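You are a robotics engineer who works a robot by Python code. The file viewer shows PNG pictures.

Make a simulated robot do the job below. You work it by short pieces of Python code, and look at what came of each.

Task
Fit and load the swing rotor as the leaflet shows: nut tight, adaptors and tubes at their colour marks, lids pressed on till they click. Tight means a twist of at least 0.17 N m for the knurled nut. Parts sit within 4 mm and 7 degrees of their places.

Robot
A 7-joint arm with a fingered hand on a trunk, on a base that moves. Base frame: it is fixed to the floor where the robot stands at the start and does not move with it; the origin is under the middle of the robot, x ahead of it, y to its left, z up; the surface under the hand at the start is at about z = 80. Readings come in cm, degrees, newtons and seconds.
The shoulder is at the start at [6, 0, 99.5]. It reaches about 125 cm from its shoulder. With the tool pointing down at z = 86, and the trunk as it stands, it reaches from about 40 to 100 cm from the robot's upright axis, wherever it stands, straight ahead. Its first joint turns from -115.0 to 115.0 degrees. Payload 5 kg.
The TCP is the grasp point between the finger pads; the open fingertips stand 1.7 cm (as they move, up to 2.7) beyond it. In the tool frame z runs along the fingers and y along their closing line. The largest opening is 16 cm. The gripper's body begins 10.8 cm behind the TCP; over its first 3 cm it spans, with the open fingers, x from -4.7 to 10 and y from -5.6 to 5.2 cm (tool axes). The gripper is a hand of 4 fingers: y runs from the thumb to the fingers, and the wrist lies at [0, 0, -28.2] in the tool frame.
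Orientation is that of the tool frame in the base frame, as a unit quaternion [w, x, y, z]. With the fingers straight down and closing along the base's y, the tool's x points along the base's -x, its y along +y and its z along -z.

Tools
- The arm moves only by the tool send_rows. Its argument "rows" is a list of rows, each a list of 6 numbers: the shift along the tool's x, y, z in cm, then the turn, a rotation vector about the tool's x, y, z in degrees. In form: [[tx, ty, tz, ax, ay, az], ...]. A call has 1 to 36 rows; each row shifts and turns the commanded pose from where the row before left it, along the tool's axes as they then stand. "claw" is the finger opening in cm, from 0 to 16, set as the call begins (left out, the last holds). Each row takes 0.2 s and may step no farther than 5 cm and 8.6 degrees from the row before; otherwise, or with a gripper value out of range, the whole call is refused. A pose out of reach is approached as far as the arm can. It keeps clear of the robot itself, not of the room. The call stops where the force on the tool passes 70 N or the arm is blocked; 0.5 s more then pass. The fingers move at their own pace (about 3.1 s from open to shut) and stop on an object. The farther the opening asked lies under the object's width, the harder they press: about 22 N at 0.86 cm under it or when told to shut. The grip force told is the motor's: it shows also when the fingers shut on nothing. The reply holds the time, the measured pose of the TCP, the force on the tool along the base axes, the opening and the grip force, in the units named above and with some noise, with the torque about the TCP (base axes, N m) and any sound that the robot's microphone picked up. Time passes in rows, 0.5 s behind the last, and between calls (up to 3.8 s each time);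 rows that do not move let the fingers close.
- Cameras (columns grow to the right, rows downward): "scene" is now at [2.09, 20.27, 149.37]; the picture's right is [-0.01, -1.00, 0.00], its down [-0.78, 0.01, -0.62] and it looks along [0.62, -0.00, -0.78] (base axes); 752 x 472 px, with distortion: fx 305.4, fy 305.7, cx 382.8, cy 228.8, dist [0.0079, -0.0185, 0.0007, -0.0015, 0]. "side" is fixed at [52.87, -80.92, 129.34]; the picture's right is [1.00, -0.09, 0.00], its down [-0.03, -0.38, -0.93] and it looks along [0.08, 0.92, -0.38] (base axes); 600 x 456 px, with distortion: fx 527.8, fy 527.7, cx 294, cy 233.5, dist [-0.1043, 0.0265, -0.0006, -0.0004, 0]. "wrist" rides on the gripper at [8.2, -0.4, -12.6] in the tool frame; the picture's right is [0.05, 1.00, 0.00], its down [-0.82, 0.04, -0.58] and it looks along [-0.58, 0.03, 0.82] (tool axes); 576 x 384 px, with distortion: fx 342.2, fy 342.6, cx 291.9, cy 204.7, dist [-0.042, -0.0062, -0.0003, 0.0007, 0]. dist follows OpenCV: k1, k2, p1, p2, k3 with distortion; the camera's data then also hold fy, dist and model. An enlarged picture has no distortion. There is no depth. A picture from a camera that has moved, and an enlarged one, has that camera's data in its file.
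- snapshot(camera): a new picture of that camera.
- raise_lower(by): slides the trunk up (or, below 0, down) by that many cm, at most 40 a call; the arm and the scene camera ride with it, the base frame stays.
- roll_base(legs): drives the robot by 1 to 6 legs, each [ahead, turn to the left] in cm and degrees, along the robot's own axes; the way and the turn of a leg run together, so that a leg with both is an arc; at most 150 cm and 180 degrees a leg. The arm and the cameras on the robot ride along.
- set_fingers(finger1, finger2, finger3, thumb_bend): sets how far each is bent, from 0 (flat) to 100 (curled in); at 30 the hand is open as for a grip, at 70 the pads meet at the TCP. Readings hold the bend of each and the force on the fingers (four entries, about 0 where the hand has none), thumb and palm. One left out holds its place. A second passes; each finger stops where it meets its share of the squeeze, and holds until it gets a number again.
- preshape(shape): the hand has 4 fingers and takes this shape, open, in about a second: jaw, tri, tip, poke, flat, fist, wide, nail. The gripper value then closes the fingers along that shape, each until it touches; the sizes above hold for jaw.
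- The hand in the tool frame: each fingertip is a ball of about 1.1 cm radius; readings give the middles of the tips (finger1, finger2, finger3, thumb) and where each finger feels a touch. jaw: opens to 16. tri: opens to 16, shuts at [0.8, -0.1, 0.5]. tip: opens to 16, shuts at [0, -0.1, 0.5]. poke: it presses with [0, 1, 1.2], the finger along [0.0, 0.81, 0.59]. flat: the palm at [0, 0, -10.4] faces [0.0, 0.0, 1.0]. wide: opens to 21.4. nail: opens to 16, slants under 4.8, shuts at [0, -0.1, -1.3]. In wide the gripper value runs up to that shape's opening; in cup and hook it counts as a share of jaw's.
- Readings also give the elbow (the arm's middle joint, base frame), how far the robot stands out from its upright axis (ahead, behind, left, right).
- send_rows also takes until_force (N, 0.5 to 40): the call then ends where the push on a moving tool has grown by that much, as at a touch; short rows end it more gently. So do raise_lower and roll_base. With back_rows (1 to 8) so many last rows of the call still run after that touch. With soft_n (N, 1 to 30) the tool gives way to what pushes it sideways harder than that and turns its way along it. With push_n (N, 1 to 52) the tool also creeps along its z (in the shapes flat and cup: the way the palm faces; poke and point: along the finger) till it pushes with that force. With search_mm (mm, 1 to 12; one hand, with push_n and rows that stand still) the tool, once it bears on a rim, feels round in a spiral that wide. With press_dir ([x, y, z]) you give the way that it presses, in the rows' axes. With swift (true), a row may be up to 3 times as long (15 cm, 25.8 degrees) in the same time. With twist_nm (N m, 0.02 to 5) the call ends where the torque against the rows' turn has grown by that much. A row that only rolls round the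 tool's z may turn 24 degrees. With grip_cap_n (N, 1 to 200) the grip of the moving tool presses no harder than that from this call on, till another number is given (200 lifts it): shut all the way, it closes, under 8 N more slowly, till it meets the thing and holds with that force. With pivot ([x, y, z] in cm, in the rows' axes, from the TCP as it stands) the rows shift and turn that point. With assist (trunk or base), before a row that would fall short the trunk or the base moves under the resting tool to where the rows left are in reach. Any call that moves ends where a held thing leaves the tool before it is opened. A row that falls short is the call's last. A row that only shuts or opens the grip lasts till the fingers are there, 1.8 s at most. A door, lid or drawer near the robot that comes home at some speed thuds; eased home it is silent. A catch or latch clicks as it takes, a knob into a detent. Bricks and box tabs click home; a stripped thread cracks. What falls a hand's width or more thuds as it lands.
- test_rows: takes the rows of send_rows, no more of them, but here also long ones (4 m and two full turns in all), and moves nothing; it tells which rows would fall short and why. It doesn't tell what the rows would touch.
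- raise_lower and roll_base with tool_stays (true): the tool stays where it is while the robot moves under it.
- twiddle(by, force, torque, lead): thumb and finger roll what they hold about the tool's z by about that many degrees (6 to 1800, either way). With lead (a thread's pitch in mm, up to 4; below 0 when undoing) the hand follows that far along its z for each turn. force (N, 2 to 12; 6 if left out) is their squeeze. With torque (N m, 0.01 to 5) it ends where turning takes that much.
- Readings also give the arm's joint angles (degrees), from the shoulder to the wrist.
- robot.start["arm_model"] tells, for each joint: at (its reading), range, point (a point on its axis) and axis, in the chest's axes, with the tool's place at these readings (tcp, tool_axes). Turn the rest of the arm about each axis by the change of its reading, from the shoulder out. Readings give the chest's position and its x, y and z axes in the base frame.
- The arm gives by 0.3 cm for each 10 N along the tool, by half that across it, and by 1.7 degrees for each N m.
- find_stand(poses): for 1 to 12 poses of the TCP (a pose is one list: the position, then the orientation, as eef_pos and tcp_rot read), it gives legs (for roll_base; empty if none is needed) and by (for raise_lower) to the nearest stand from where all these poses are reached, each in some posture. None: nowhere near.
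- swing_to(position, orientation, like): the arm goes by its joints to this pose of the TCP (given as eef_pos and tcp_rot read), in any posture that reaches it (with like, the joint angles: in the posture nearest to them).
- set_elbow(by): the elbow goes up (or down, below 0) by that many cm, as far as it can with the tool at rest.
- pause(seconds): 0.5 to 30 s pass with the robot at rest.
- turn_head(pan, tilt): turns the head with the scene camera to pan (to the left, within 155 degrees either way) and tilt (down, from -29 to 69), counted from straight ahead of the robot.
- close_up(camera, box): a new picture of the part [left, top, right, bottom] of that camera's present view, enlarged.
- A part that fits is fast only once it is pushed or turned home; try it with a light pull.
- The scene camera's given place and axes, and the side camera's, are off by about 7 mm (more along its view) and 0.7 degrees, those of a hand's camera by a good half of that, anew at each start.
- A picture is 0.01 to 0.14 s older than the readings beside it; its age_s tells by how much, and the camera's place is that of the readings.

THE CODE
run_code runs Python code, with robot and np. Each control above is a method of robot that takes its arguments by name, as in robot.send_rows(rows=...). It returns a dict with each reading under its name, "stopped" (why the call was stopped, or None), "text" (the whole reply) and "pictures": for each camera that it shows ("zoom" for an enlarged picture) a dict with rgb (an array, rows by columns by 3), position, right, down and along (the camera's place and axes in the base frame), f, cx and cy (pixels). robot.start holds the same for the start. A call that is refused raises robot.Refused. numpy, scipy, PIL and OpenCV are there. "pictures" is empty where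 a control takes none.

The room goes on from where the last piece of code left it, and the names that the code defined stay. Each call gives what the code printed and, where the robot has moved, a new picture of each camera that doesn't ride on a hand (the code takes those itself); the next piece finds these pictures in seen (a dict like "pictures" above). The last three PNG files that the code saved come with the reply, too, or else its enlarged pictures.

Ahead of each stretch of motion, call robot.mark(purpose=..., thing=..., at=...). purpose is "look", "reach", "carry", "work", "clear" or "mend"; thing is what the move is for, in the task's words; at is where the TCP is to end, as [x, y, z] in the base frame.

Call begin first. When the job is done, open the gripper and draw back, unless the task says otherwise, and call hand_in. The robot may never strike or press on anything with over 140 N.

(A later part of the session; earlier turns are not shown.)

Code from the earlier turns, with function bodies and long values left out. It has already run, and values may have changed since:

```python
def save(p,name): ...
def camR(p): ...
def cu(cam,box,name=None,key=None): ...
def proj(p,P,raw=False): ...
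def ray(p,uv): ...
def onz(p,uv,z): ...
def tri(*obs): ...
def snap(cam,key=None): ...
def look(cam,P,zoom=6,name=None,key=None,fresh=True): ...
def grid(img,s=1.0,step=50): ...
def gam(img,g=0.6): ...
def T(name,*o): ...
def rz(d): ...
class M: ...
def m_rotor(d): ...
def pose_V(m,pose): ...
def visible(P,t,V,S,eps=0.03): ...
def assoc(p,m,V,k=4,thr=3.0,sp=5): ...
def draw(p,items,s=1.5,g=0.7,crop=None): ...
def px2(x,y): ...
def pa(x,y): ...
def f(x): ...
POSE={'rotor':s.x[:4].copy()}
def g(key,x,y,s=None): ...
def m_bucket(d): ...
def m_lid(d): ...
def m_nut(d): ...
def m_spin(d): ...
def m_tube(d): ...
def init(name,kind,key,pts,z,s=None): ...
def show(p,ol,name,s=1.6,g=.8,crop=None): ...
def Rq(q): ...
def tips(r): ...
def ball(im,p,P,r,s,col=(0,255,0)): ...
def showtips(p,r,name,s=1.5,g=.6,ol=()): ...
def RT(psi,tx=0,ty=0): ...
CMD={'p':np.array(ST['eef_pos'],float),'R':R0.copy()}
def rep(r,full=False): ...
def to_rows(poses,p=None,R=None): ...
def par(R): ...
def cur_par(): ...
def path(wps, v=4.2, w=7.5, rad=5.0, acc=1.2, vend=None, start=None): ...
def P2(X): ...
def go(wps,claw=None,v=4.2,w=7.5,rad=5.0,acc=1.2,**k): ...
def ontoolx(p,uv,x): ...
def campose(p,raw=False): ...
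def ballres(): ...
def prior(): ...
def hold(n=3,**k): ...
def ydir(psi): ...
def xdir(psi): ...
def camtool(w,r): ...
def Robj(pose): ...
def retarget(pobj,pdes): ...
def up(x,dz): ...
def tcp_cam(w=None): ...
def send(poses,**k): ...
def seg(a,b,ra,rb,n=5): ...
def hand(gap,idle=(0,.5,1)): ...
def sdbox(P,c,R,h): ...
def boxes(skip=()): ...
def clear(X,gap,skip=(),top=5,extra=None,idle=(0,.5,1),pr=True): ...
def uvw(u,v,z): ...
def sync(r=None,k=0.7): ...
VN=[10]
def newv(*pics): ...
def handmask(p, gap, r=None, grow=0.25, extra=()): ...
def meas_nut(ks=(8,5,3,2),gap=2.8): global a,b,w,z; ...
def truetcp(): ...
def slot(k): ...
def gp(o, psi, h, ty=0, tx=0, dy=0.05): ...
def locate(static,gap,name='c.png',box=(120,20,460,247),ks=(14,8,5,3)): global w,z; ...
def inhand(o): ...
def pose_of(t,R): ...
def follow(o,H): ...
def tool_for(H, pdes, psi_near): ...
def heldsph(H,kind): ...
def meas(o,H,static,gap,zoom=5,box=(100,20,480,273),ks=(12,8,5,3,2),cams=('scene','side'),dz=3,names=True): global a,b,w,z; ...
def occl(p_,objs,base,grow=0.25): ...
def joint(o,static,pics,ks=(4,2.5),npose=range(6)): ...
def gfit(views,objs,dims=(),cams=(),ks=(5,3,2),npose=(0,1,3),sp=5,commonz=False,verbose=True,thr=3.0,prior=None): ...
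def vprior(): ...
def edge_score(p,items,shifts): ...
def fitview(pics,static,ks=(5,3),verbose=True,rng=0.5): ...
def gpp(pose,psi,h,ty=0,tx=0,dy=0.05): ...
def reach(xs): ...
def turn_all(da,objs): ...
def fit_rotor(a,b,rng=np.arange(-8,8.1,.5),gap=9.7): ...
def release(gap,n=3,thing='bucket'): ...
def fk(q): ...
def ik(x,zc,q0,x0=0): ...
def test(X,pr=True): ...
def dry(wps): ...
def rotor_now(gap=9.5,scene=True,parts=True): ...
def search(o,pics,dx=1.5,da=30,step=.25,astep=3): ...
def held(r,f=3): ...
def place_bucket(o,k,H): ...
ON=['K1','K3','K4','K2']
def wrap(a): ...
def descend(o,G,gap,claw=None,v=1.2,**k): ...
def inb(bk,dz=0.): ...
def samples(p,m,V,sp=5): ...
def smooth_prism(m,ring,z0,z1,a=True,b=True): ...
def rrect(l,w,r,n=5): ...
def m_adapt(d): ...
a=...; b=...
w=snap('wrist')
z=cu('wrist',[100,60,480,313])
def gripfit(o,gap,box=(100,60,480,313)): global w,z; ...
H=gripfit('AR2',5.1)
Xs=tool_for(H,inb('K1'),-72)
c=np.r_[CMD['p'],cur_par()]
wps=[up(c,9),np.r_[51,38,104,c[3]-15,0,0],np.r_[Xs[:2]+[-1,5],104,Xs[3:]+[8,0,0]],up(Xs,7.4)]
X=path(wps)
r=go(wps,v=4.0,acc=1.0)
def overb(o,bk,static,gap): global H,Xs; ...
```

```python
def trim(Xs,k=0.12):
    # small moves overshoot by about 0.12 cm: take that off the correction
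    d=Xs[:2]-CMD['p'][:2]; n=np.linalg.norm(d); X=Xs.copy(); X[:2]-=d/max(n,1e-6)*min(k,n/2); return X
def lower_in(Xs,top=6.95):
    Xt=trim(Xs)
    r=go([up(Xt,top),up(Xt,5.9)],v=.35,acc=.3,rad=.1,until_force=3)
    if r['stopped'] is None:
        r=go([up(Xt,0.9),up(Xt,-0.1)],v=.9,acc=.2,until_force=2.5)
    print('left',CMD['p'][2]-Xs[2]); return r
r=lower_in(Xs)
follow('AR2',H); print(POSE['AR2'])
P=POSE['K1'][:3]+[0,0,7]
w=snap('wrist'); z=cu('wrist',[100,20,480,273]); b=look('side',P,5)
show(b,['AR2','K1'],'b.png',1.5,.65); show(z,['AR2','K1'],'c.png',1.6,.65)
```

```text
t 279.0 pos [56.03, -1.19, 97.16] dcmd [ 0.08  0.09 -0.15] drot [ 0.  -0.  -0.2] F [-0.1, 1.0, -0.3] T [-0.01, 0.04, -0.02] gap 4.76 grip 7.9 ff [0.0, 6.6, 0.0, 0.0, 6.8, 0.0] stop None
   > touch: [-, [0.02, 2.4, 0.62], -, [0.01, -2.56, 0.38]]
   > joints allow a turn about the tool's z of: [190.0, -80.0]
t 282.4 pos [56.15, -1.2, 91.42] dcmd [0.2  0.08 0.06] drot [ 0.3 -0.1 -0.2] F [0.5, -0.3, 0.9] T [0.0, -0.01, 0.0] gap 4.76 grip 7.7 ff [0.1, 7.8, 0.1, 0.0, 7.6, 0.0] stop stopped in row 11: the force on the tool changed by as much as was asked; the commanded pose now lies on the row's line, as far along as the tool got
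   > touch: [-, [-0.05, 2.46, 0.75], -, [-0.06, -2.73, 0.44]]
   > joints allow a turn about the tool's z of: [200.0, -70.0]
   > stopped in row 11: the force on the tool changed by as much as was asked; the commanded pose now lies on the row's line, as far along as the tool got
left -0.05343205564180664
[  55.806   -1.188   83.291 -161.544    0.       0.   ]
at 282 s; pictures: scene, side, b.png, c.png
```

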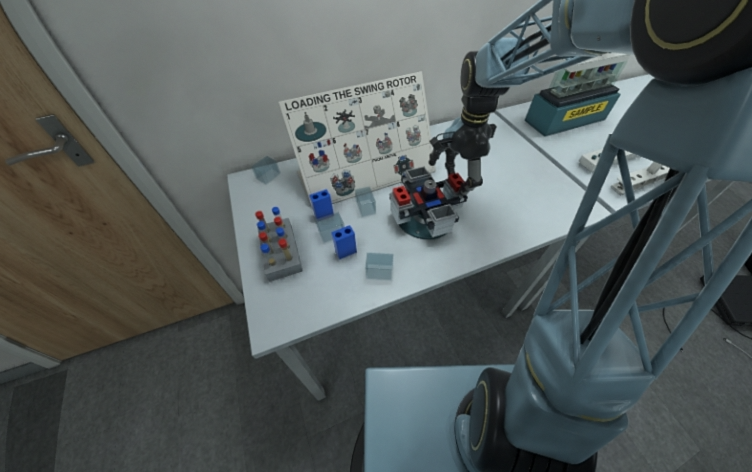

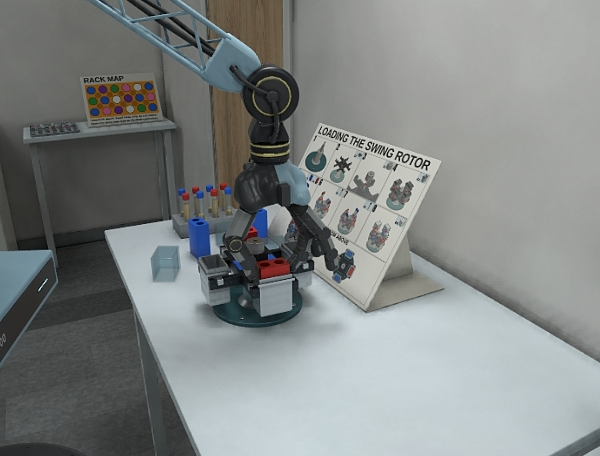

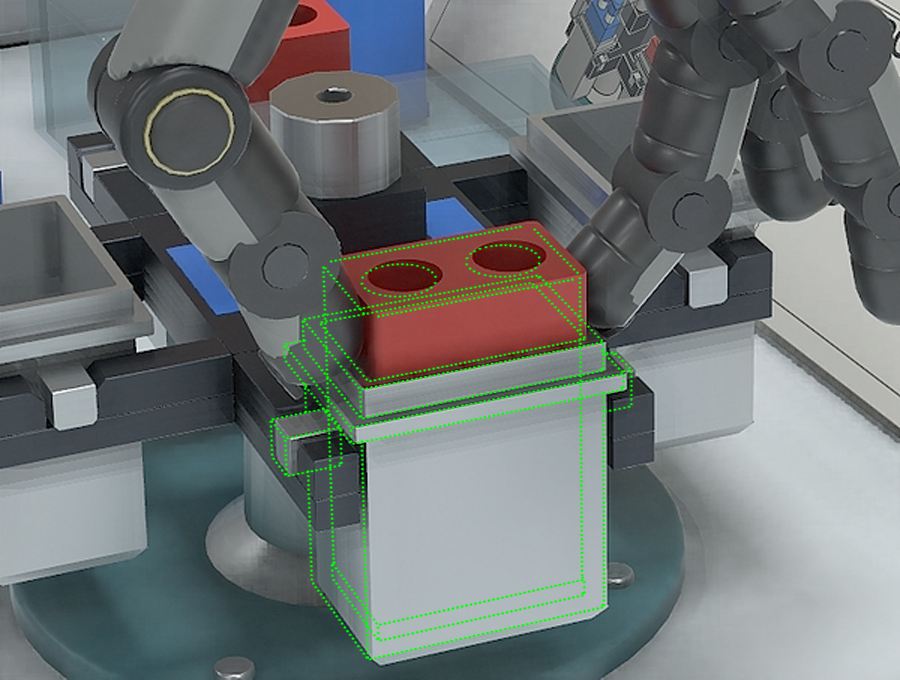

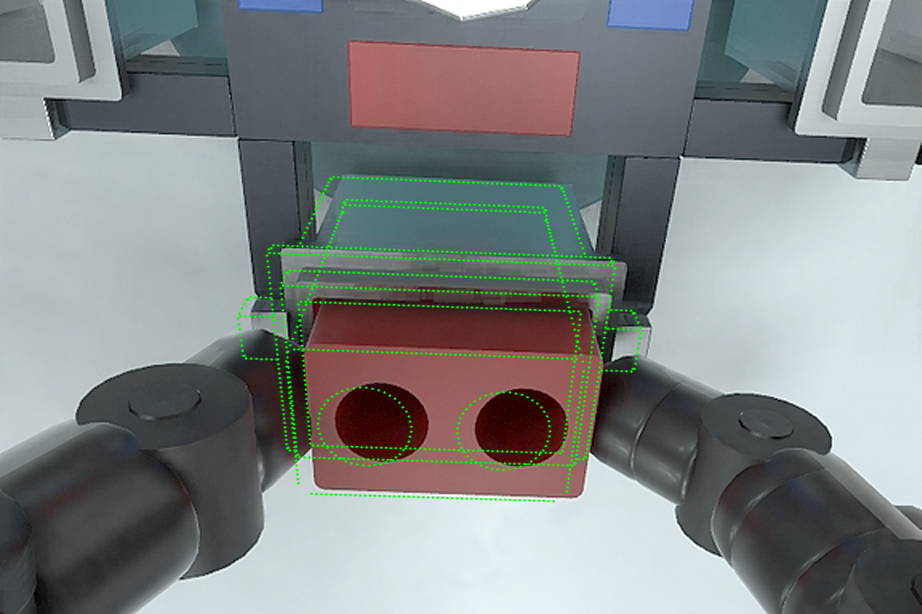

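```python
r=release(6.4,n=3,thing='red adaptor')
pics=rotor_now(6.4)
POSE['AR2']=inb('K1'); ON.append('AR2')
b=look('side',POSE['K1'][:3]+[0,0,7],5); a=look('scene',POSE['K1'][:3]+[0,0,7],6); handmask(b,6.4); handmask(a,6.4)
gfit([(a,['AR2']),(b,['AR2'])],['AR2'],ks=(5,3,2),npose=(0,1,2,3))
show(b,['AR2','K1'],'b.png',1.5,.65)
psi=POSE['AB1'][3]-90
G=gp('AB1',psi,8.1,0,dy=.12); print(G)
c=np.r_[CMD['p'],cur_par()]
wps=[up(c,7),np.r_[53,12,99,c[3]-30,0,0],np.r_[G[:2]-[0,5],97,G[3:]+[10,0,0]],up(G,3.5)]
X=path(wps); print(len(X)); test(np.r_[X,[G]]); clear(X[2:],6.4); clear(G,6.6,skip=['AB1'])
```

```text
t 284.3 pos [56.15, -1.19, 91.38] dcmd [0.2  0.09 0.02] drot [ 0.3 -0.1 -0.2] F [-0.1, 1.1, 0.1] T [0.01, 0.01, -0.01] gap 6.48 grip 0.1 ff [0.0, 0.1, 0.0, 0.1, 0.1, 0.1] stop None
   > mean force: [-0.08, 0.01, 0.37]
   > joints allow a turn about the tool's z of: [200.0, -70.0]
si/rotor:448/732,0.52 sc/rotor:874/1265,0.41
rotor [53.412  6.657 86.746 18.276 -0.028  0.032]
sc/AR2:87/153,0.45 si/AR2:127/248,0.15
AR2 [  55.97    -1.055   83.323 -161.586    0.       0.   ]
[  54.198   36.156   88.006 -154.541    0.       0.   ]
17
every row is in reach
[(2.04, 'AB1', 'ttip', 14), (3.69, 'AR2', 'fnail', 0), (3.82, 'leaflet', 'idle', 14), (4.43, 'nut', 'ttip', 2), (4.59, 'L2', 'idle', 14)]
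[(1.09, 'L2', 'idle', 0), (2.11, 'leaflet', 'idle', 0), (3.67, 'B3', 'th', 0), (4.26, 'L3', 'ttip', 0), (4.78, 'rack', 'tnail', 0)]
at 284 s; pictures: scene, side, b.png
```

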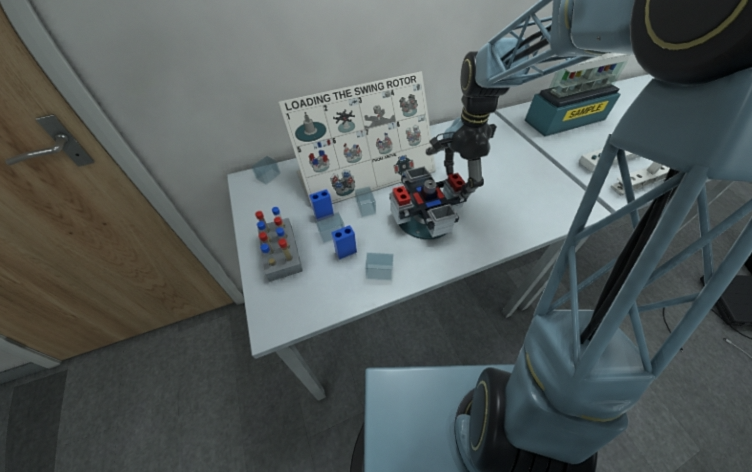

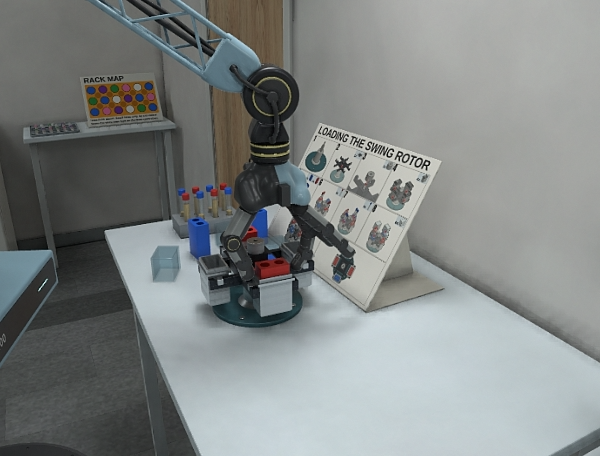

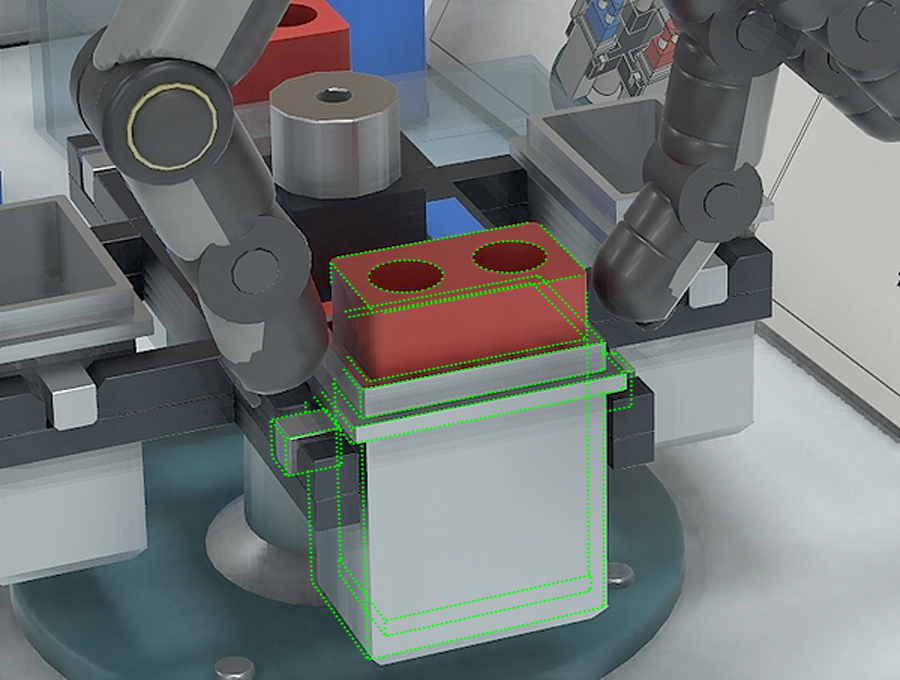

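```python
POSE['K1'][:2]=POSE['AR2'][:2]
robot.mark(purpose='reach',thing='blue adaptor',at=[float(v) for v in G[:3]])
r=go(wps,claw=6.4)
if r['stopped'] is None:
    locate(['AB1'],6.4,box=(100,40,480,293),name='a.png')
    r,e=descend('AB1',trim(G),6.4)
```

```text
t 288.2 pos [54.28, 36.24, 91.59] dcmd [0.08 0.08 0.08] drot [-0.3  0.2 -0.1] F [-0.2, -0.9, 0.2] T [-0.01, 0.0, 0.01] gap 6.49 grip 0.0 ff [0.0, 0.0, 0.0, 0.0, 0.0, 0.0] stop None
   > joints allow a turn about the tool's z of: [40.0, -320.0]
wr/AB1:126/134,0.28 wr/AB1:184/186,0.41
view cor [-0.357  0.136 -0.004  0.001 -0.033  0.016]
true [54.28  36.455 91.613] cmd [54.198 36.156 91.506] read [54.28, 36.24, 91.59] rot err [-0.055 -0.261 -0.138]
t 290.1 pos [54.42, 36.27, 88.02] dcmd [ 0.19 -0.    0.01] drot [-0.3  0.2 -0.1] F [0.4, 1.4, -0.1] T [0.02, 0.01, 0.01] gap 6.49 grip 0.1 ff [0.0, 0.0, 0.1, 0.0, 0.0, 0.0] stop None
   > joints allow a turn about the tool's z of: [40.0, -320.0]
wr/AB1:133/156,0.28 wr/AB1:242/242,0.46
view cor [-0.201  0.098 -0.035 -0.003 -0.015  0.034]
true [54.277 36.215 88.014] cmd [54.23  36.272 88.006] read [54.42, 36.27, 88.02] rot err [-0.02  -0.262 -0.054]
err lateral/along/up [0.018 0.072 0.008]
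at 290 s; pictures: scene, side, a.png, c.png
```

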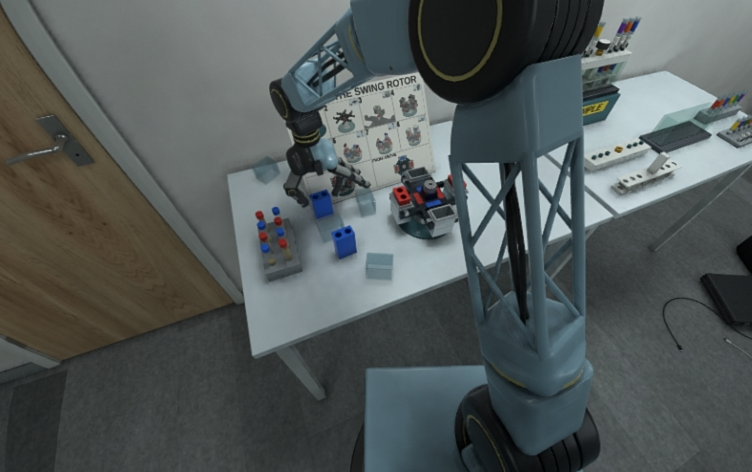

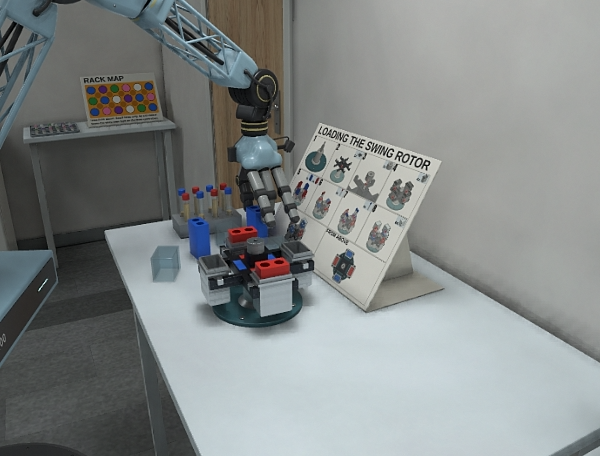

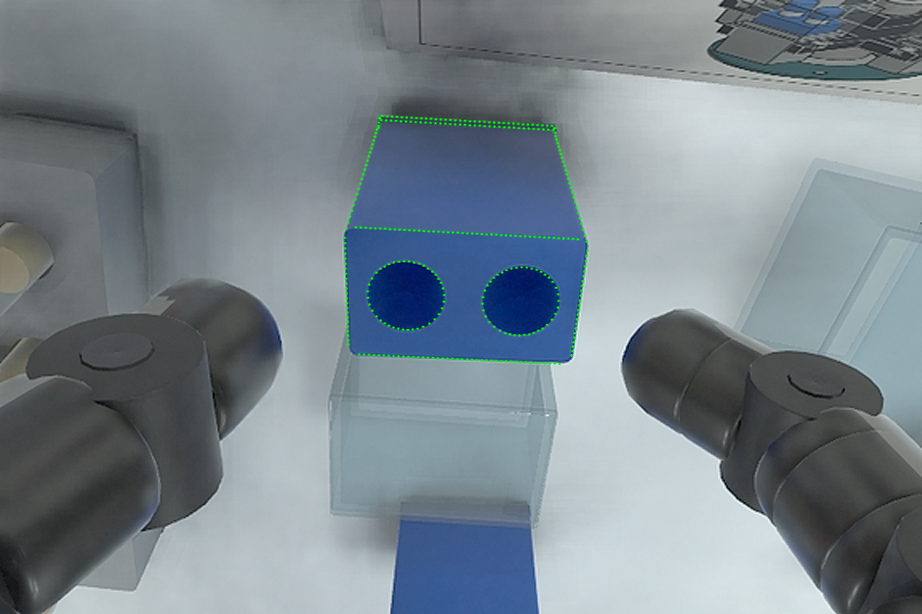

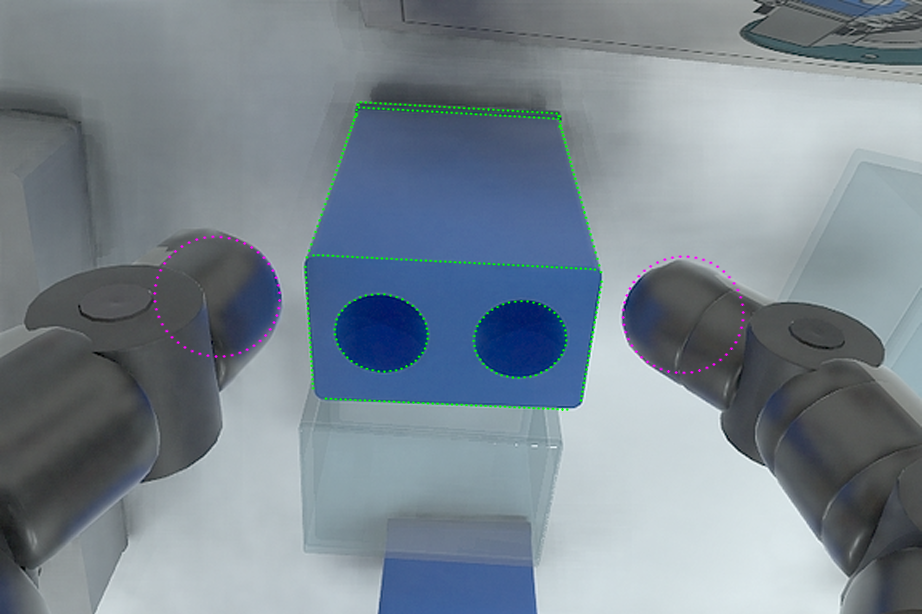

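```python
r=hold(2,claw=4.15,grip_cap_n=8); print(held(r))
H=gripfit('AB1',5.1)
pics=rotor_now(5.1); print(POSE['K4'])
Xs=tool_for(H,inb('K4'),-162); print(Xs)
c=np.r_[CMD['p'],cur_par()]
wps=[up(c,8),np.r_[56,27,103,c[3]-2,0,0],np.r_[Xs[:2]+[-1,3],103,Xs[3:]],up(Xs,7.4)]
X=path(wps); print(len(X)); clear(X[3:-2],5.1,skip=['AB1'],extra=heldsph(H,'adapt')); clear(Xs,6.2,skip=['AB1'])
ok=test(np.r_[X,[Xs]])
```

```text
t 291.6 pos [54.41, 36.26, 88.04] dcmd [0.13 0.05 0.03] drot [-0.2  0.1 -0.1] F [0.0, 0.4, -0.6] T [-0.01, -0.01, 0.01] gap 4.79 grip 8.2 ff [0.0, 6.5, 0.0, 0.0, 6.6, 0.0] stop None
   > mean force: [0.0, -0.08, -0.08]
   > touch: [-, [-0.04, 2.41, 0.66], -, [0.06, -2.67, 0.36]]
   > joints allow a turn about the tool's z of: [40.0, -320.0]
True
wr/AB1:212/213,0.14
AB1 [ 54.117  36.294  79.917 -63.744  -0.015   0.161]
in hand [-0.107 -0.139  8.124]
si/rotor:662/975,0.47 sc/rotor:847/1286,0.48
rotor [53.405  6.662 86.746 18.257 -0.028  0.032]
[ 60.984   9.028  82.932 -71.986  -0.005   0.21 ]
[  61.104    8.928   91.456 -162.782   -0.056    0.152]
14
[(2.03, 'K4', 'held', 8), (3.66, 'rotor', 'held', 8), (4.38, 'nut', 'held', 8), (4.98, 'L3', 'held', 0), (5.07, 'AR1', 'held', 7)]
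[(0.34, 'K4', 'ttip', 0), (0.93, 'K1', 'idle', 0), (1.1, 'rotor', 'fnail', 0), (1.13, 'AR2', 'idle', 0), (3.95, 'K3', 'ttip', 0)]
every row is in reach
at 292 s; pictures: scene, side, c.png
```

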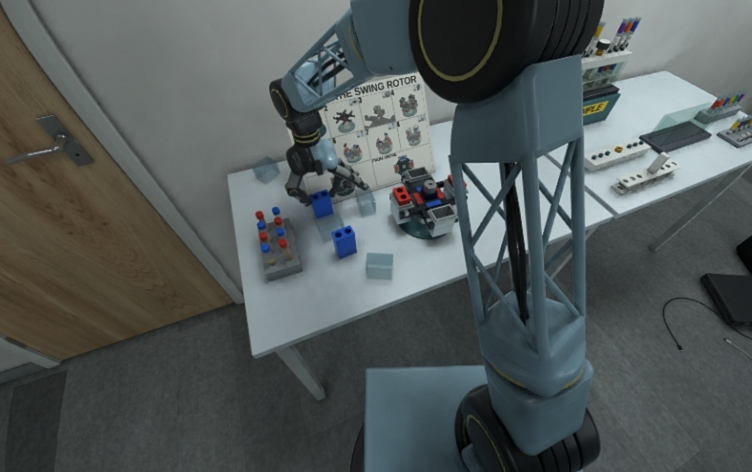

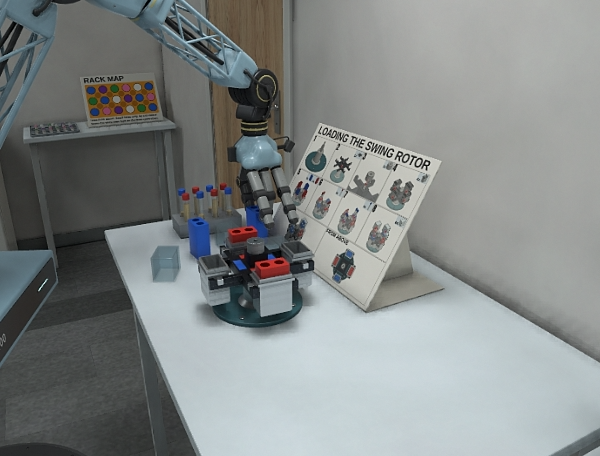

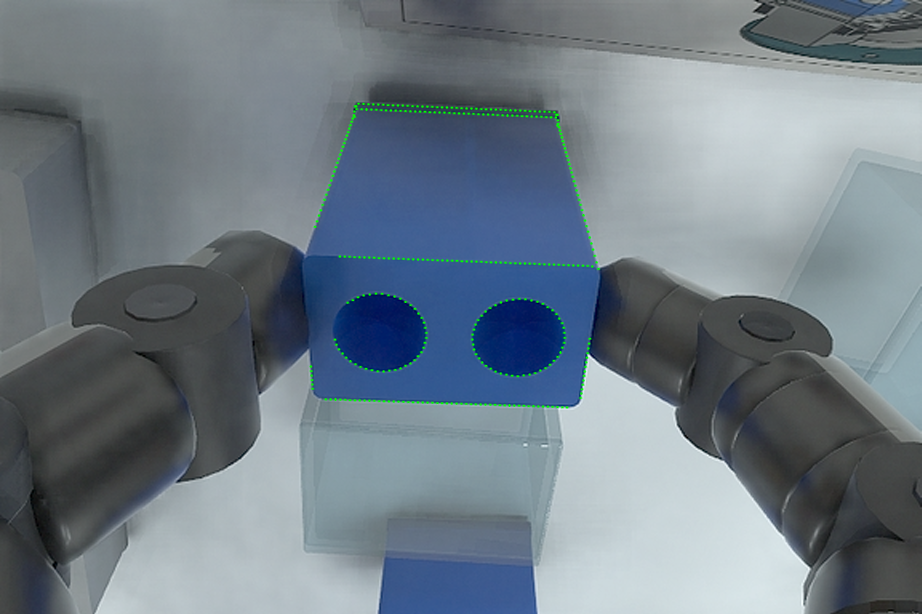

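```python
robot.mark(purpose='carry',thing='blue adaptor',at=[float(v) for v in Xs[:3]])
if ok and held(r):
    r=go(wps,v=4.0,acc=1.0)
    if held(r): overb('AB1','K4',['K4','rotor','K3','AR2'],5.1)
```

```text
t 295.0 pos [61.39, 8.61, 98.78] dcmd [ 0.29 -0.32 -0.08] drot [-0.1  0.3  0.3] F [0.6, 0.0, -0.5] T [-0.02, 0.02, 0.0] gap 4.78 grip 8.0 ff [0.0, 6.5, 0.1, 0.0, 6.6, 0.0] stop None
   > touch: [-, [-0.01, 2.45, 0.55], -, [0.01, -2.62, 0.31]]
   > joints allow a turn about the tool's z of: [90.0, -200.0]
wr/K4:120/122,0.36 wr/rotor:240/299,0.41 wr/K3:36/39,0.47 wr/AR2:43/46,0.35 wr/K4:188/189,0.49 wr/rotor:303/402,0.36 wr/K3:51/61,0.35 wr/AR2:55/69,0.28
view cor [-0.106  0.017 -0.013  0.    -0.019 -0.016]
true [61.179  8.66  98.811] cmd [61.104  8.928 98.856]
wr/AB1:207/216,0.18 sc/AB1:143/168,0.67 si/AB1:107/109,0.30
AB1 [ 61.076   8.807  90.711 -71.864   0.316   0.095]
pred [ 61.058   8.76   90.687 -71.986   0.      0.   ]
wr/AB1:135/139,0.20 wr/K4:136/140,0.30 wr/rotor:249/313,0.46 wr/K3:38/41,0.47 wr/AR2:43/46,0.41 wr/AB1:207/216,0.16 wr/K4:216/220,0.37 wr/rotor:322/419,0.42 wr/K3:51/62,0.33 wr/AR2:56/69,0.33 si/AB1:109/109,0.24 si/K4:245/302,0.38 si/rotor:362/633,0.45 si/K3:87/229,0.61 si/AR2:121/122,0.11 sc/AB1:143/168,0.39 sc/K4:229/308,0.34 sc/rotor:487/721,0.37 sc/K3:65/136,0.51 sc/AR2:110/145,0.28
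AB1 [ 61.075   8.807  90.699 -71.844   0.253   0.094]
{'v54': array([-0.116,  0.002,  0.014, -0.023, -0.009, -0.011]), 'v54s': array([ 0.008,  0.008,  0.003, -0.005,  0.006,  0.011])}
now [61.169  8.664 98.784] [-162.782   -0.056    0.152] Xs [  61.064    8.921   91.418 -162.923   -0.325    0.166] bucket [ 60.984   9.028  82.932 -71.986  -0.005   0.21 ]
at 295 s; pictures: scene, side, b.png, c.png, a.png
```

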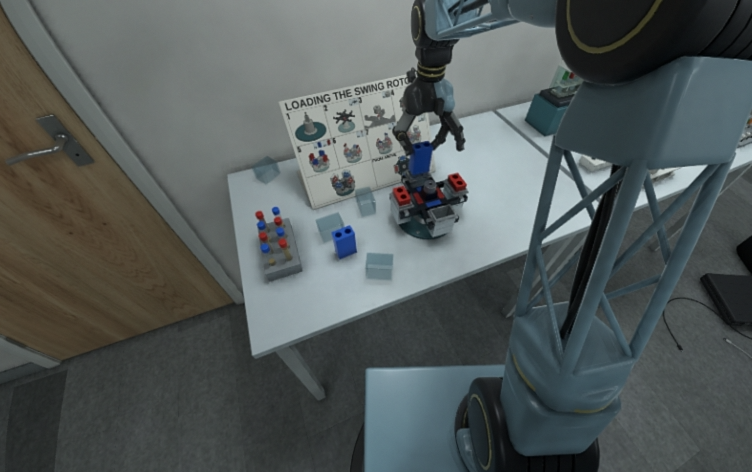

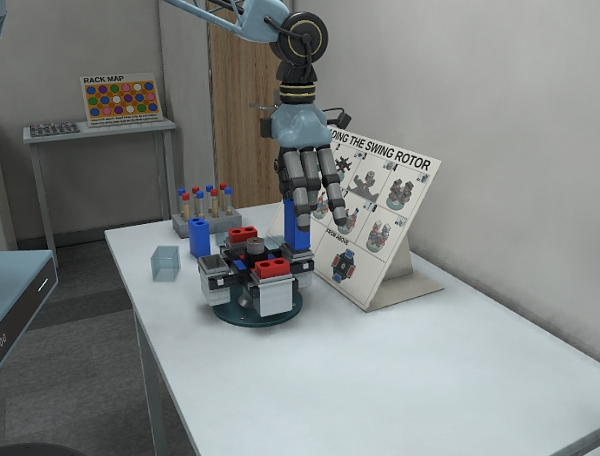

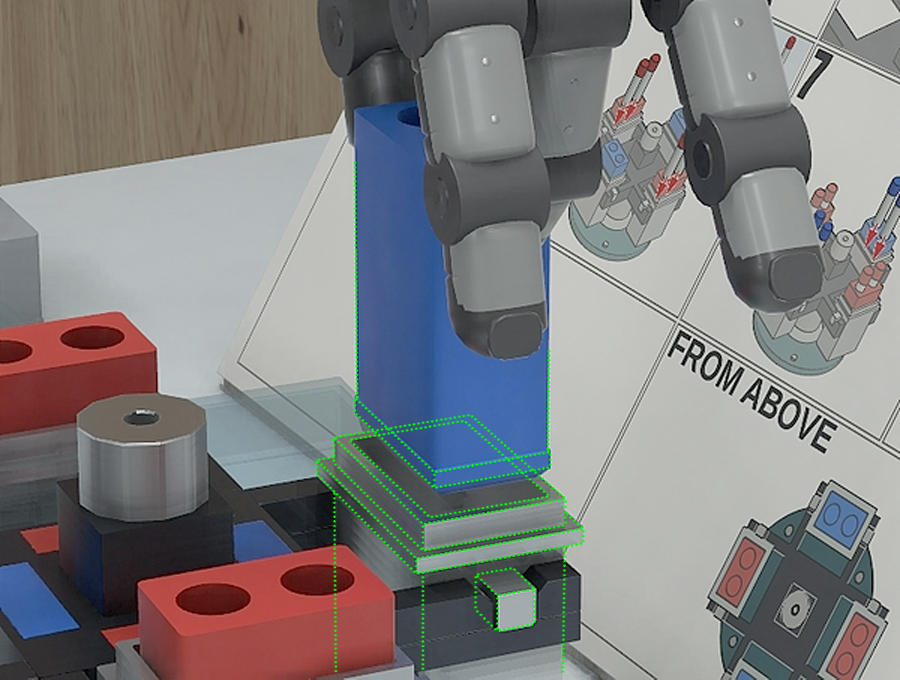

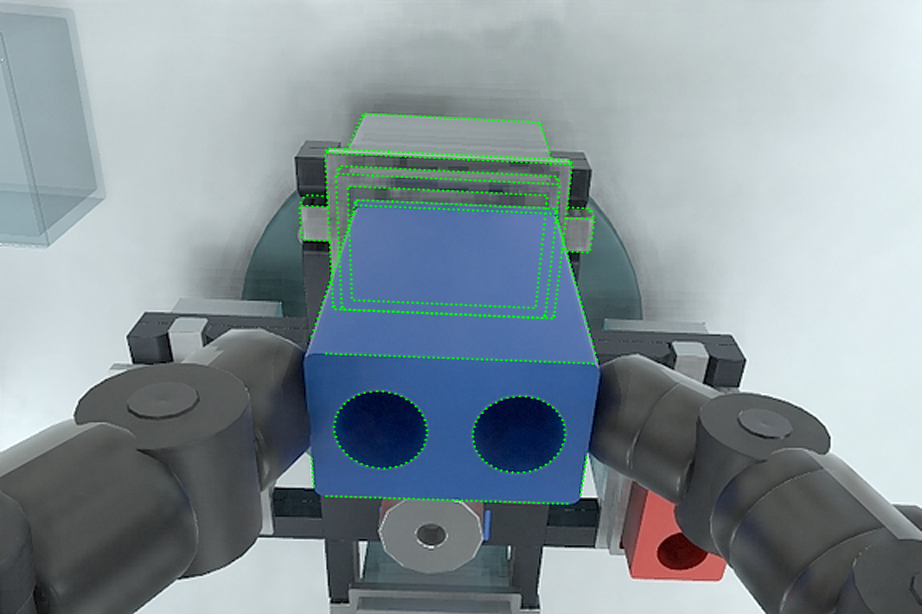

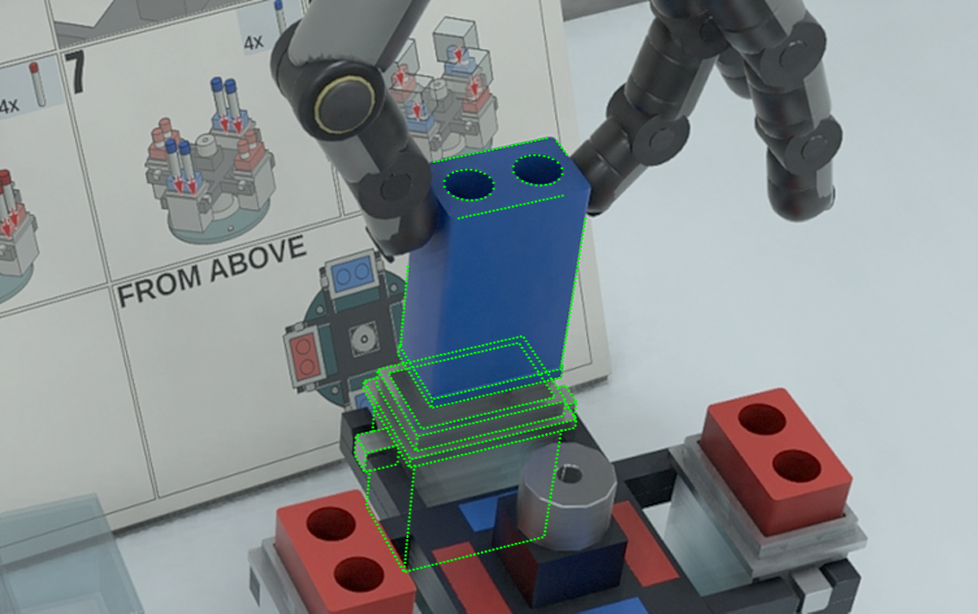

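```python
r=lower_in(Xs)
def after_adapt(o,bk,thing):
    global a,b
    r=release(6.4,n=3,thing=thing)
    rotor_now(6.4)
    POSE[o]=inb(bk); ON.append(o)
    b=look('side',POSE[bk][:3]+[0,0,7],5); a=look('scene',POSE[bk][:3]+[0,0,7],6); handmask(b,6.4); handmask(a,6.4)
    gfit([(a,[o]),(b,[o])],[o],ks=(5,3,2),npose=(0,1,2,3))
    show(b,[o,bk],'b.png',1.5,.65); show(a,[o,bk],'a.png',1.3,.65)
if CMD['p'][2]-Xs[2]<0.35: after_adapt('AB1','K4','blue adaptor')
```

```text
t 296.4 pos [61.03, 8.94, 97.47] dcmd [-0.08  0.13  0.15] drot [-0.  -0.   0.1] F [0.8, 0.6, -0.5] T [0.01, 0.0, 0.01] gap 4.78 grip 8.1 ff [0.0, 6.6, 0.1, 0.0, 6.5, 0.0] stop None
   > touch: [-, [0.0, 2.39, 0.54], -, [0.02, -2.73, 0.38]]
   > joints allow a turn about the tool's z of: [90.0, -190.0]
t 300.0 pos [61.03, 8.81, 91.47] dcmd [-0.08 -0.    0.  ] drot [-0.  -0.1  0.1] F [-0.2, -1.2, 0.3] T [-0.05, 0.03, 0.0] gap 4.79 grip 7.7 ff [0.0, 7.8, 0.0, 0.1, 7.2, 0.0] stop stopped in row 11: the force on the tool changed by as much as was asked; the commanded pose now lies on the row's line, as far along as the tool got
   > touch: [-, [-0.03, 2.57, 0.72], -, [0.06, -2.71, 0.41]]
   > joints allow a turn about the tool's z of: [90.0, -180.0]
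   > stopped in row 11: the force on the tool changed by as much as was asked; the commanded pose now lies on the row's line, as far along as the tool got
left 0.04984034362348666
t 302.0 pos [61.04, 8.82, 91.45] dcmd [-0.07  0.01 -0.02] drot [-0.  -0.1  0.1] F [-0.5, 0.1, -0.2] T [0.04, -0.01, 0.02] gap 6.42 grip 0.1 ff [0.0, 0.1, 0.1, 0.1, 0.0, 0.1] stop None
   > mean force: [-0.31, 0.08, 0.43]
   > joints allow a turn about the tool's z of: [90.0, -180.0]
si/rotor:571/881,0.59 sc/rotor:831/1268,0.44
rotor [53.426  6.663 86.746 18.251 -0.028  0.032]
sc/AB1:112/179,0.13 si/AB1:28/104,0.60
AB1 [ 61.056   9.014  83.355 -72.038   0.      0.   ]
at 302 s; pictures: scene, side, b.png, a.png
```

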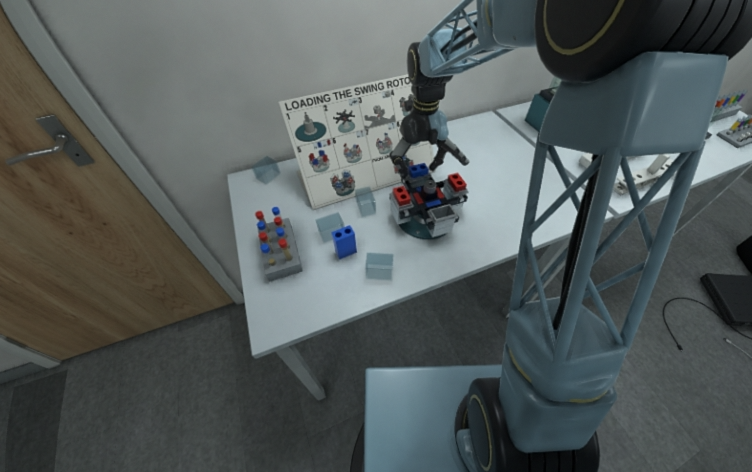

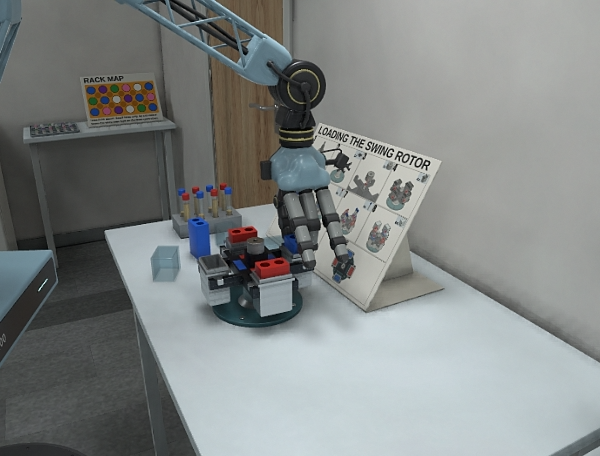

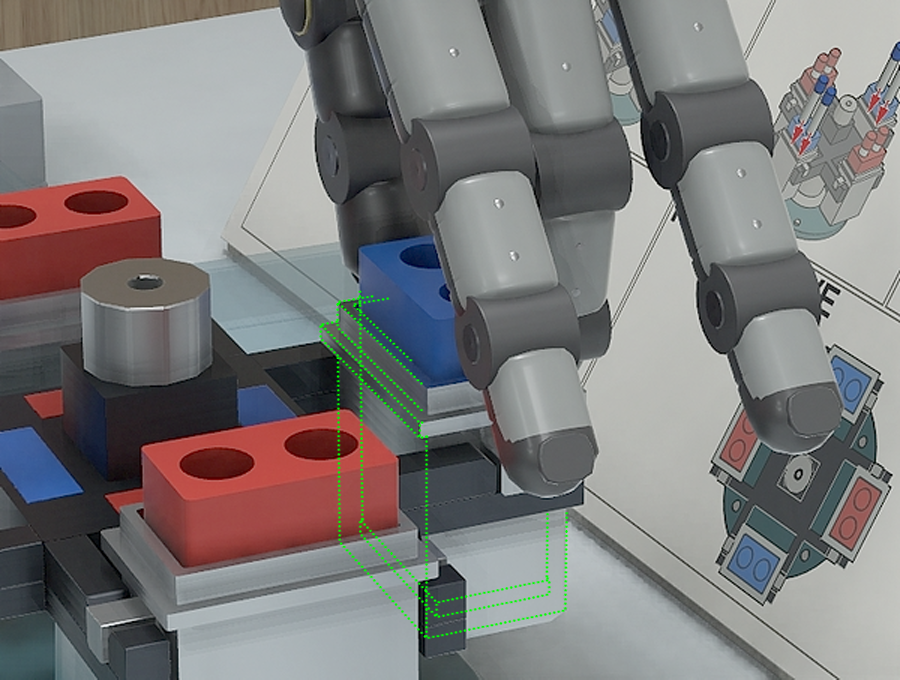

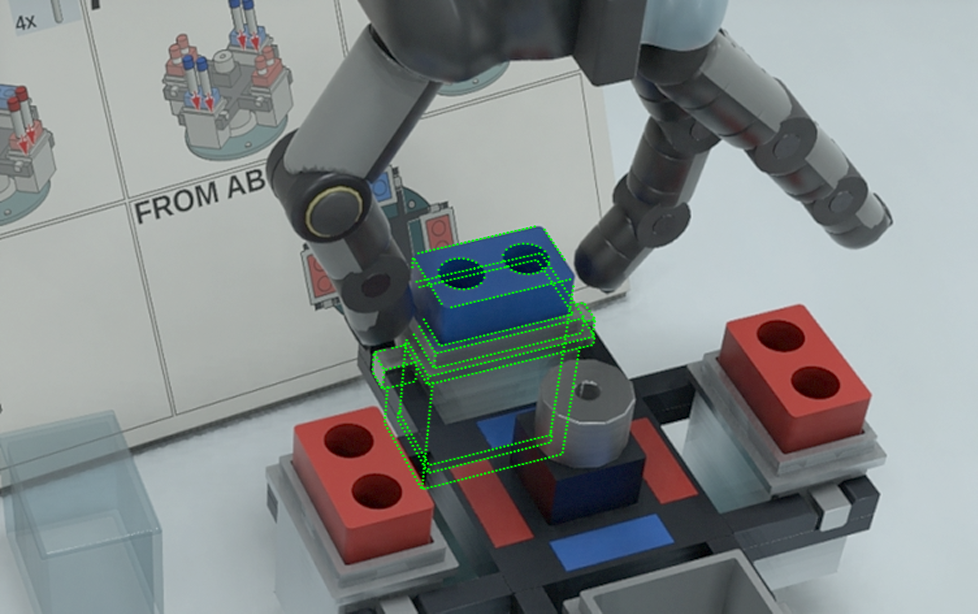

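```python
psi=POSE['AB2'][3]-90
G=gp('AB2',psi,8.1,0,dy=.12); print(G)
c=np.r_[CMD['p'],cur_par()]
wps=[up(c,6.5),np.r_[G[:2]+[3,-3],97.5,G[3:]],up(G,3.5)]
X=path(wps); print(len(X)); ok=test(np.r_[X,[G]]); c1=clear(X[2:],6.4); c2=clear(G,6.6,skip=['AB2'])
if ok and c1[0][0]>1 and c2[0][0]>0.8:
    robot.mark(purpose='reach',thing='blue adaptor',at=[float(v) for v in G[:3]])
    r=go(wps,claw=6.4)
    if r['stopped'] is None:
        locate(['AB2'],6.4,box=(100,40,480,293),name='a.png')
        r,e=descend('AB2',trim(G),6.4)
```

```text
[  41.128   29.069   88.006 -154.236    0.       0.   ]
13
every row is in reach
[(2.04, 'AB2', 'ttip', 10), (2.58, 'AR1', 'idle', 9), (3.13, 'K3', 'idle', 10), (3.32, 'nut', 'idle', 3), (3.38, 'AB1', 'fnail', 0)]
[(1.82, 'K3', 'idle', 0), (2.18, 'rotor', 'idle', 0), (2.52, 'AR1', 'idle', 0), (4.52, 'L3', 'ttip', 0), (4.81, 'L1', 'idle', 0)]
t 305.1 pos [40.95, 29.15, 91.43] dcmd [-0.18  0.08 -0.08] drot [-0.2 -0.1  0.3] F [0.6, -0.4, 0.2] T [0.0, -0.01, -0.04] gap 6.47 grip 0.0 ff [0.1, 0.0, 0.0, 0.1, 0.0, 0.1] stop None
   > joints allow a turn about the tool's z of: [70.0, -290.0]
wr/AB2:135/135,0.26 wr/AB2:190/190,0.34
view cor [-0.235  0.149 -0.008  0.    -0.02   0.021]
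true [40.866 29.189 91.442] cmd [41.128 29.069 91.506] read [40.95, 29.15, 91.43] rot err [ 0.126 -0.192  0.01 ]
t 306.9 pos [41.12, 29.14, 87.94] dcmd [ 0.1   0.02 -0.07] drot [-0.2 -0.1  0.4] F [0.7, -0.5, -0.5] T [0.02, 0.03, 0.01] gap 6.47 grip 0.0 ff [0.1, 0.0, 0.0, 0.0, 0.0, 0.0] stop None
   > joints allow a turn about the tool's z of: [70.0, -290.0]
wr/AB2:156/156,0.30 wr/AB2:242/242,0.41
view cor [-0.342  0.165  0.085 -0.003 -0.026  0.03 ]
true [41.121 29.233 88.03 ] cmd [41.019 29.119 88.006] read [41.12, 29.14, 87.94] rot err [ 0.171 -0.203 -0.09 ]
err lateral/along/up [ 0.141 -0.059  0.023]
at 307 s; pictures: scene, side, a.png, c.png
```

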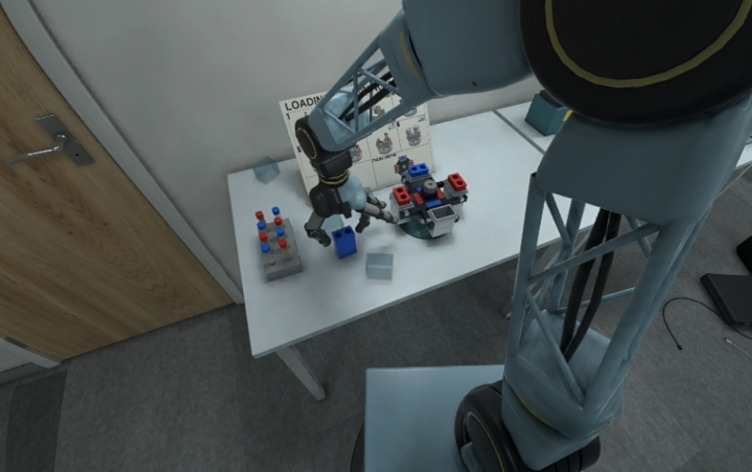

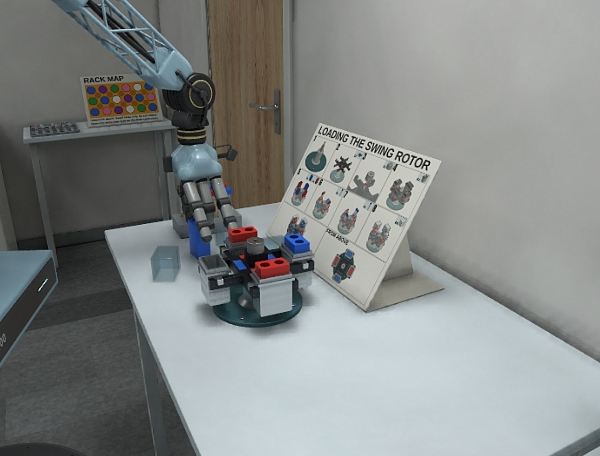

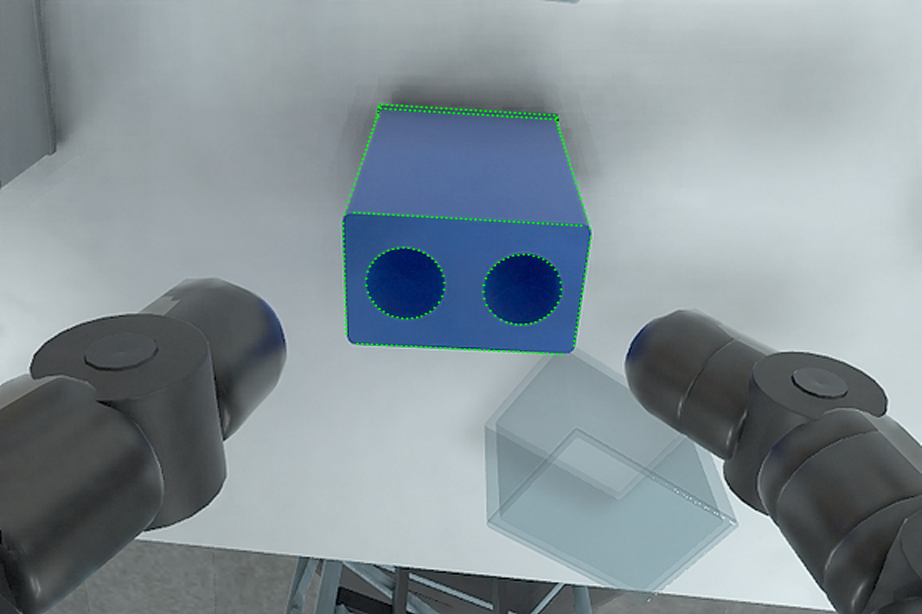

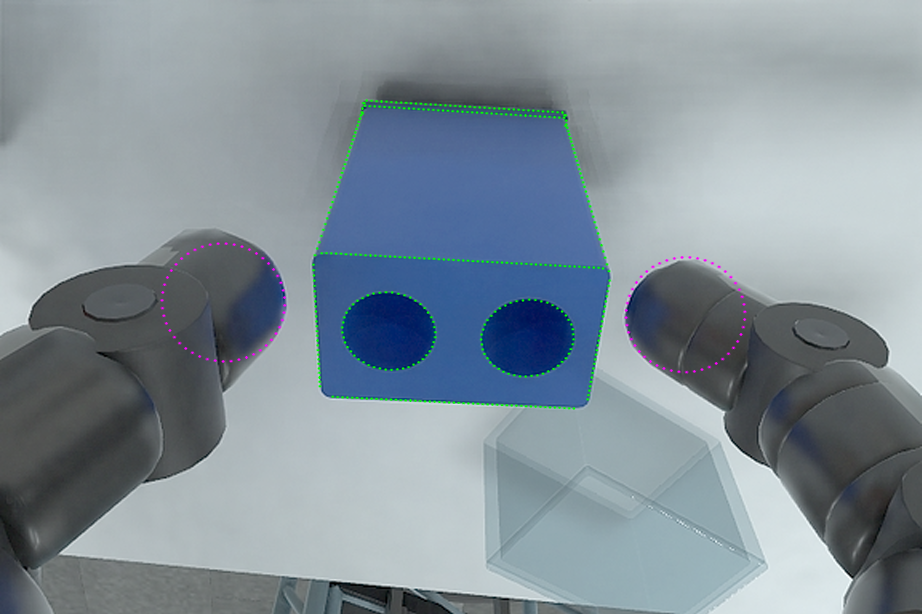

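```python
r=hold(2,claw=4.15,grip_cap_n=8); print(held(r))
H=gripfit('AB2',5.1)
pics=rotor_now(5.1); print(POSE['K2'])
Xs=tool_for(H,inb('K2'),-162); print(Xs)
c=np.r_[CMD['p'],cur_par()]
wps=[up(c,8),np.r_[42,21,102.5,c[3]-2,0,0],np.r_[Xs[:2]+[-1,3],102.5,Xs[3:]],up(Xs,7.4)]
X=path(wps); print(len(X)); c1=clear(X[3:-2],5.1,skip=['AB2'],extra=heldsph(H,'adapt')); c2=clear(Xs,6.2,skip=['AB2'])
ok=test(np.r_[X,[Xs]])
if ok and held(r) and c1[0][0]>1:
    robot.mark(purpose='carry',thing='blue adaptor',at=[float(v) for v in Xs[:3]])
    r=go(wps,v=4.0,acc=1.0)
    if held(r): overb('AB2','K2',['K2','rotor','AR1','AR2'],5.1)
```

```text
t 308.2 pos [41.12, 29.16, 87.92] dcmd [-0.   -0.07 -0.11] drot [-0.2 -0.1  0.3] F [0.9, 0.0, -1.1] T [-0.01, -0.01, -0.01] gap 4.78 grip 8.2 ff [0.1, 4.9, 0.1, 0.0, 4.7, 0.1] stop None
   > mean force: [0.12, -0.11, -0.01]
   > touch: [-, [-0.01, 2.55, 0.63], -, [0.05, -2.6, 0.41]]
   > joints allow a turn about the tool's z of: [70.0, -290.0]
True
wr/AB2:213/213,0.15
AB2 [ 41.033  29.253  79.923 -63.394  -0.463  -0.056]
in hand [-0.081 -0.03   8.089]
si/rotor:661/975,0.54 sc/rotor:885/1284,0.49
rotor [53.417  6.656 86.746 18.283 -0.028  0.032]
[ 45.849   4.041  82.941 -71.758   0.005  -0.106]
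[  45.934    3.971   91.43  -162.6      0.442    0.151]
13
[(2.03, 'K2', 'held', 7), (3.64, 'rotor', 'held', 7), (4.36, 'nut', 'held', 7), (4.68, 'AR1', 'held', 4), (5.5, 'K3', 'held', 3)]
[(0.37, 'K2', 'ttip', 0), (0.99, 'rotor', 'fnail', 0), (1.17, 'K1', 'idle', 0), (1.39, 'AR2', 'idle', 0), (3.95, 'K3', 'ttip', 0)]
every row is in reach
t 311.4 pos [46.07, 3.86, 98.96] dcmd [ 0.14 -0.11  0.13] drot [0.1 0.2 0.4] F [0.7, 0.3, -0.6] T [-0.02, -0.03, 0.0] gap 4.72 grip 7.5 ff [0.0, 7.1, 0.0, 0.0, 7.2, 0.1] stop None
   > touch: [-, [0.04, 2.53, 0.6], -, [0.02, -2.59, 0.43]]
   > joints allow a turn about the tool's z of: [90.0, -240.0]
wr/K2:134/134,0.45 wr/rotor:325/376,0.48 wr/AR1:32/32,0.18 wr/AR2:44/52,0.13 wr/K2:210/214,0.39 wr/rotor:418/509,0.55 wr/AR1:17/17,0.05 wr/AR2:45/51,0.23
view cor [-0.125  0.122  0.036 -0.01  -0.009 -0.013]
true [46.042  3.875 98.994] cmd [45.934  3.971 98.83 ]
wr/AB2:179/217,0.18 sc/AB2:172/177,0.22 si/AB2:93/98,0.42
AB2 [ 45.949   4.049  90.971 -71.868   0.846   0.429]
pred [ 45.958   3.945  90.905 -71.758   0.      0.   ]
wr/AB2:123/140,0.17 wr/K2:124/124,0.54 wr/rotor:323/373,0.48 wr/AR1:32/32,0.19 wr/AR2:43/52,0.18 wr/AB2:179/217,0.15 wr/K2:192/195,0.43 wr/rotor:417/508,0.53 wr/AR1:17/17,0.09 wr/AR2:45/51,0.11 si/AB2:96/98,0.50 si/K2:275/301,0.28 si/rotor:507/720,0.71 si/AR1:86/154,0.48 si/AR2:64/72,0.20 sc/AB2:173/178,0.30 sc/K2:317/343,0.25 sc/rotor:600/782,0.36 sc/AR1:111/196,0.16 sc/AR2:42/62,0.20
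AB2 [ 45.946   4.035  90.929 -71.808   0.779   0.344]
{'v57': array([-0.127,  0.11 ,  0.044, -0.025, -0.008, -0.008]), 'v57s': array([ 0.008,  0.026, -0.001, -0.007,  0.005,  0.012])}
now [46.043  3.877 98.983] [-162.6      0.442    0.151] Xs [  45.899    3.993   91.398 -162.548   -0.405    0.246] bucket [ 45.849   4.041  82.941 -71.758   0.005  -0.106]
at 311 s; pictures: scene, side, b.png, c.png, a.png
```

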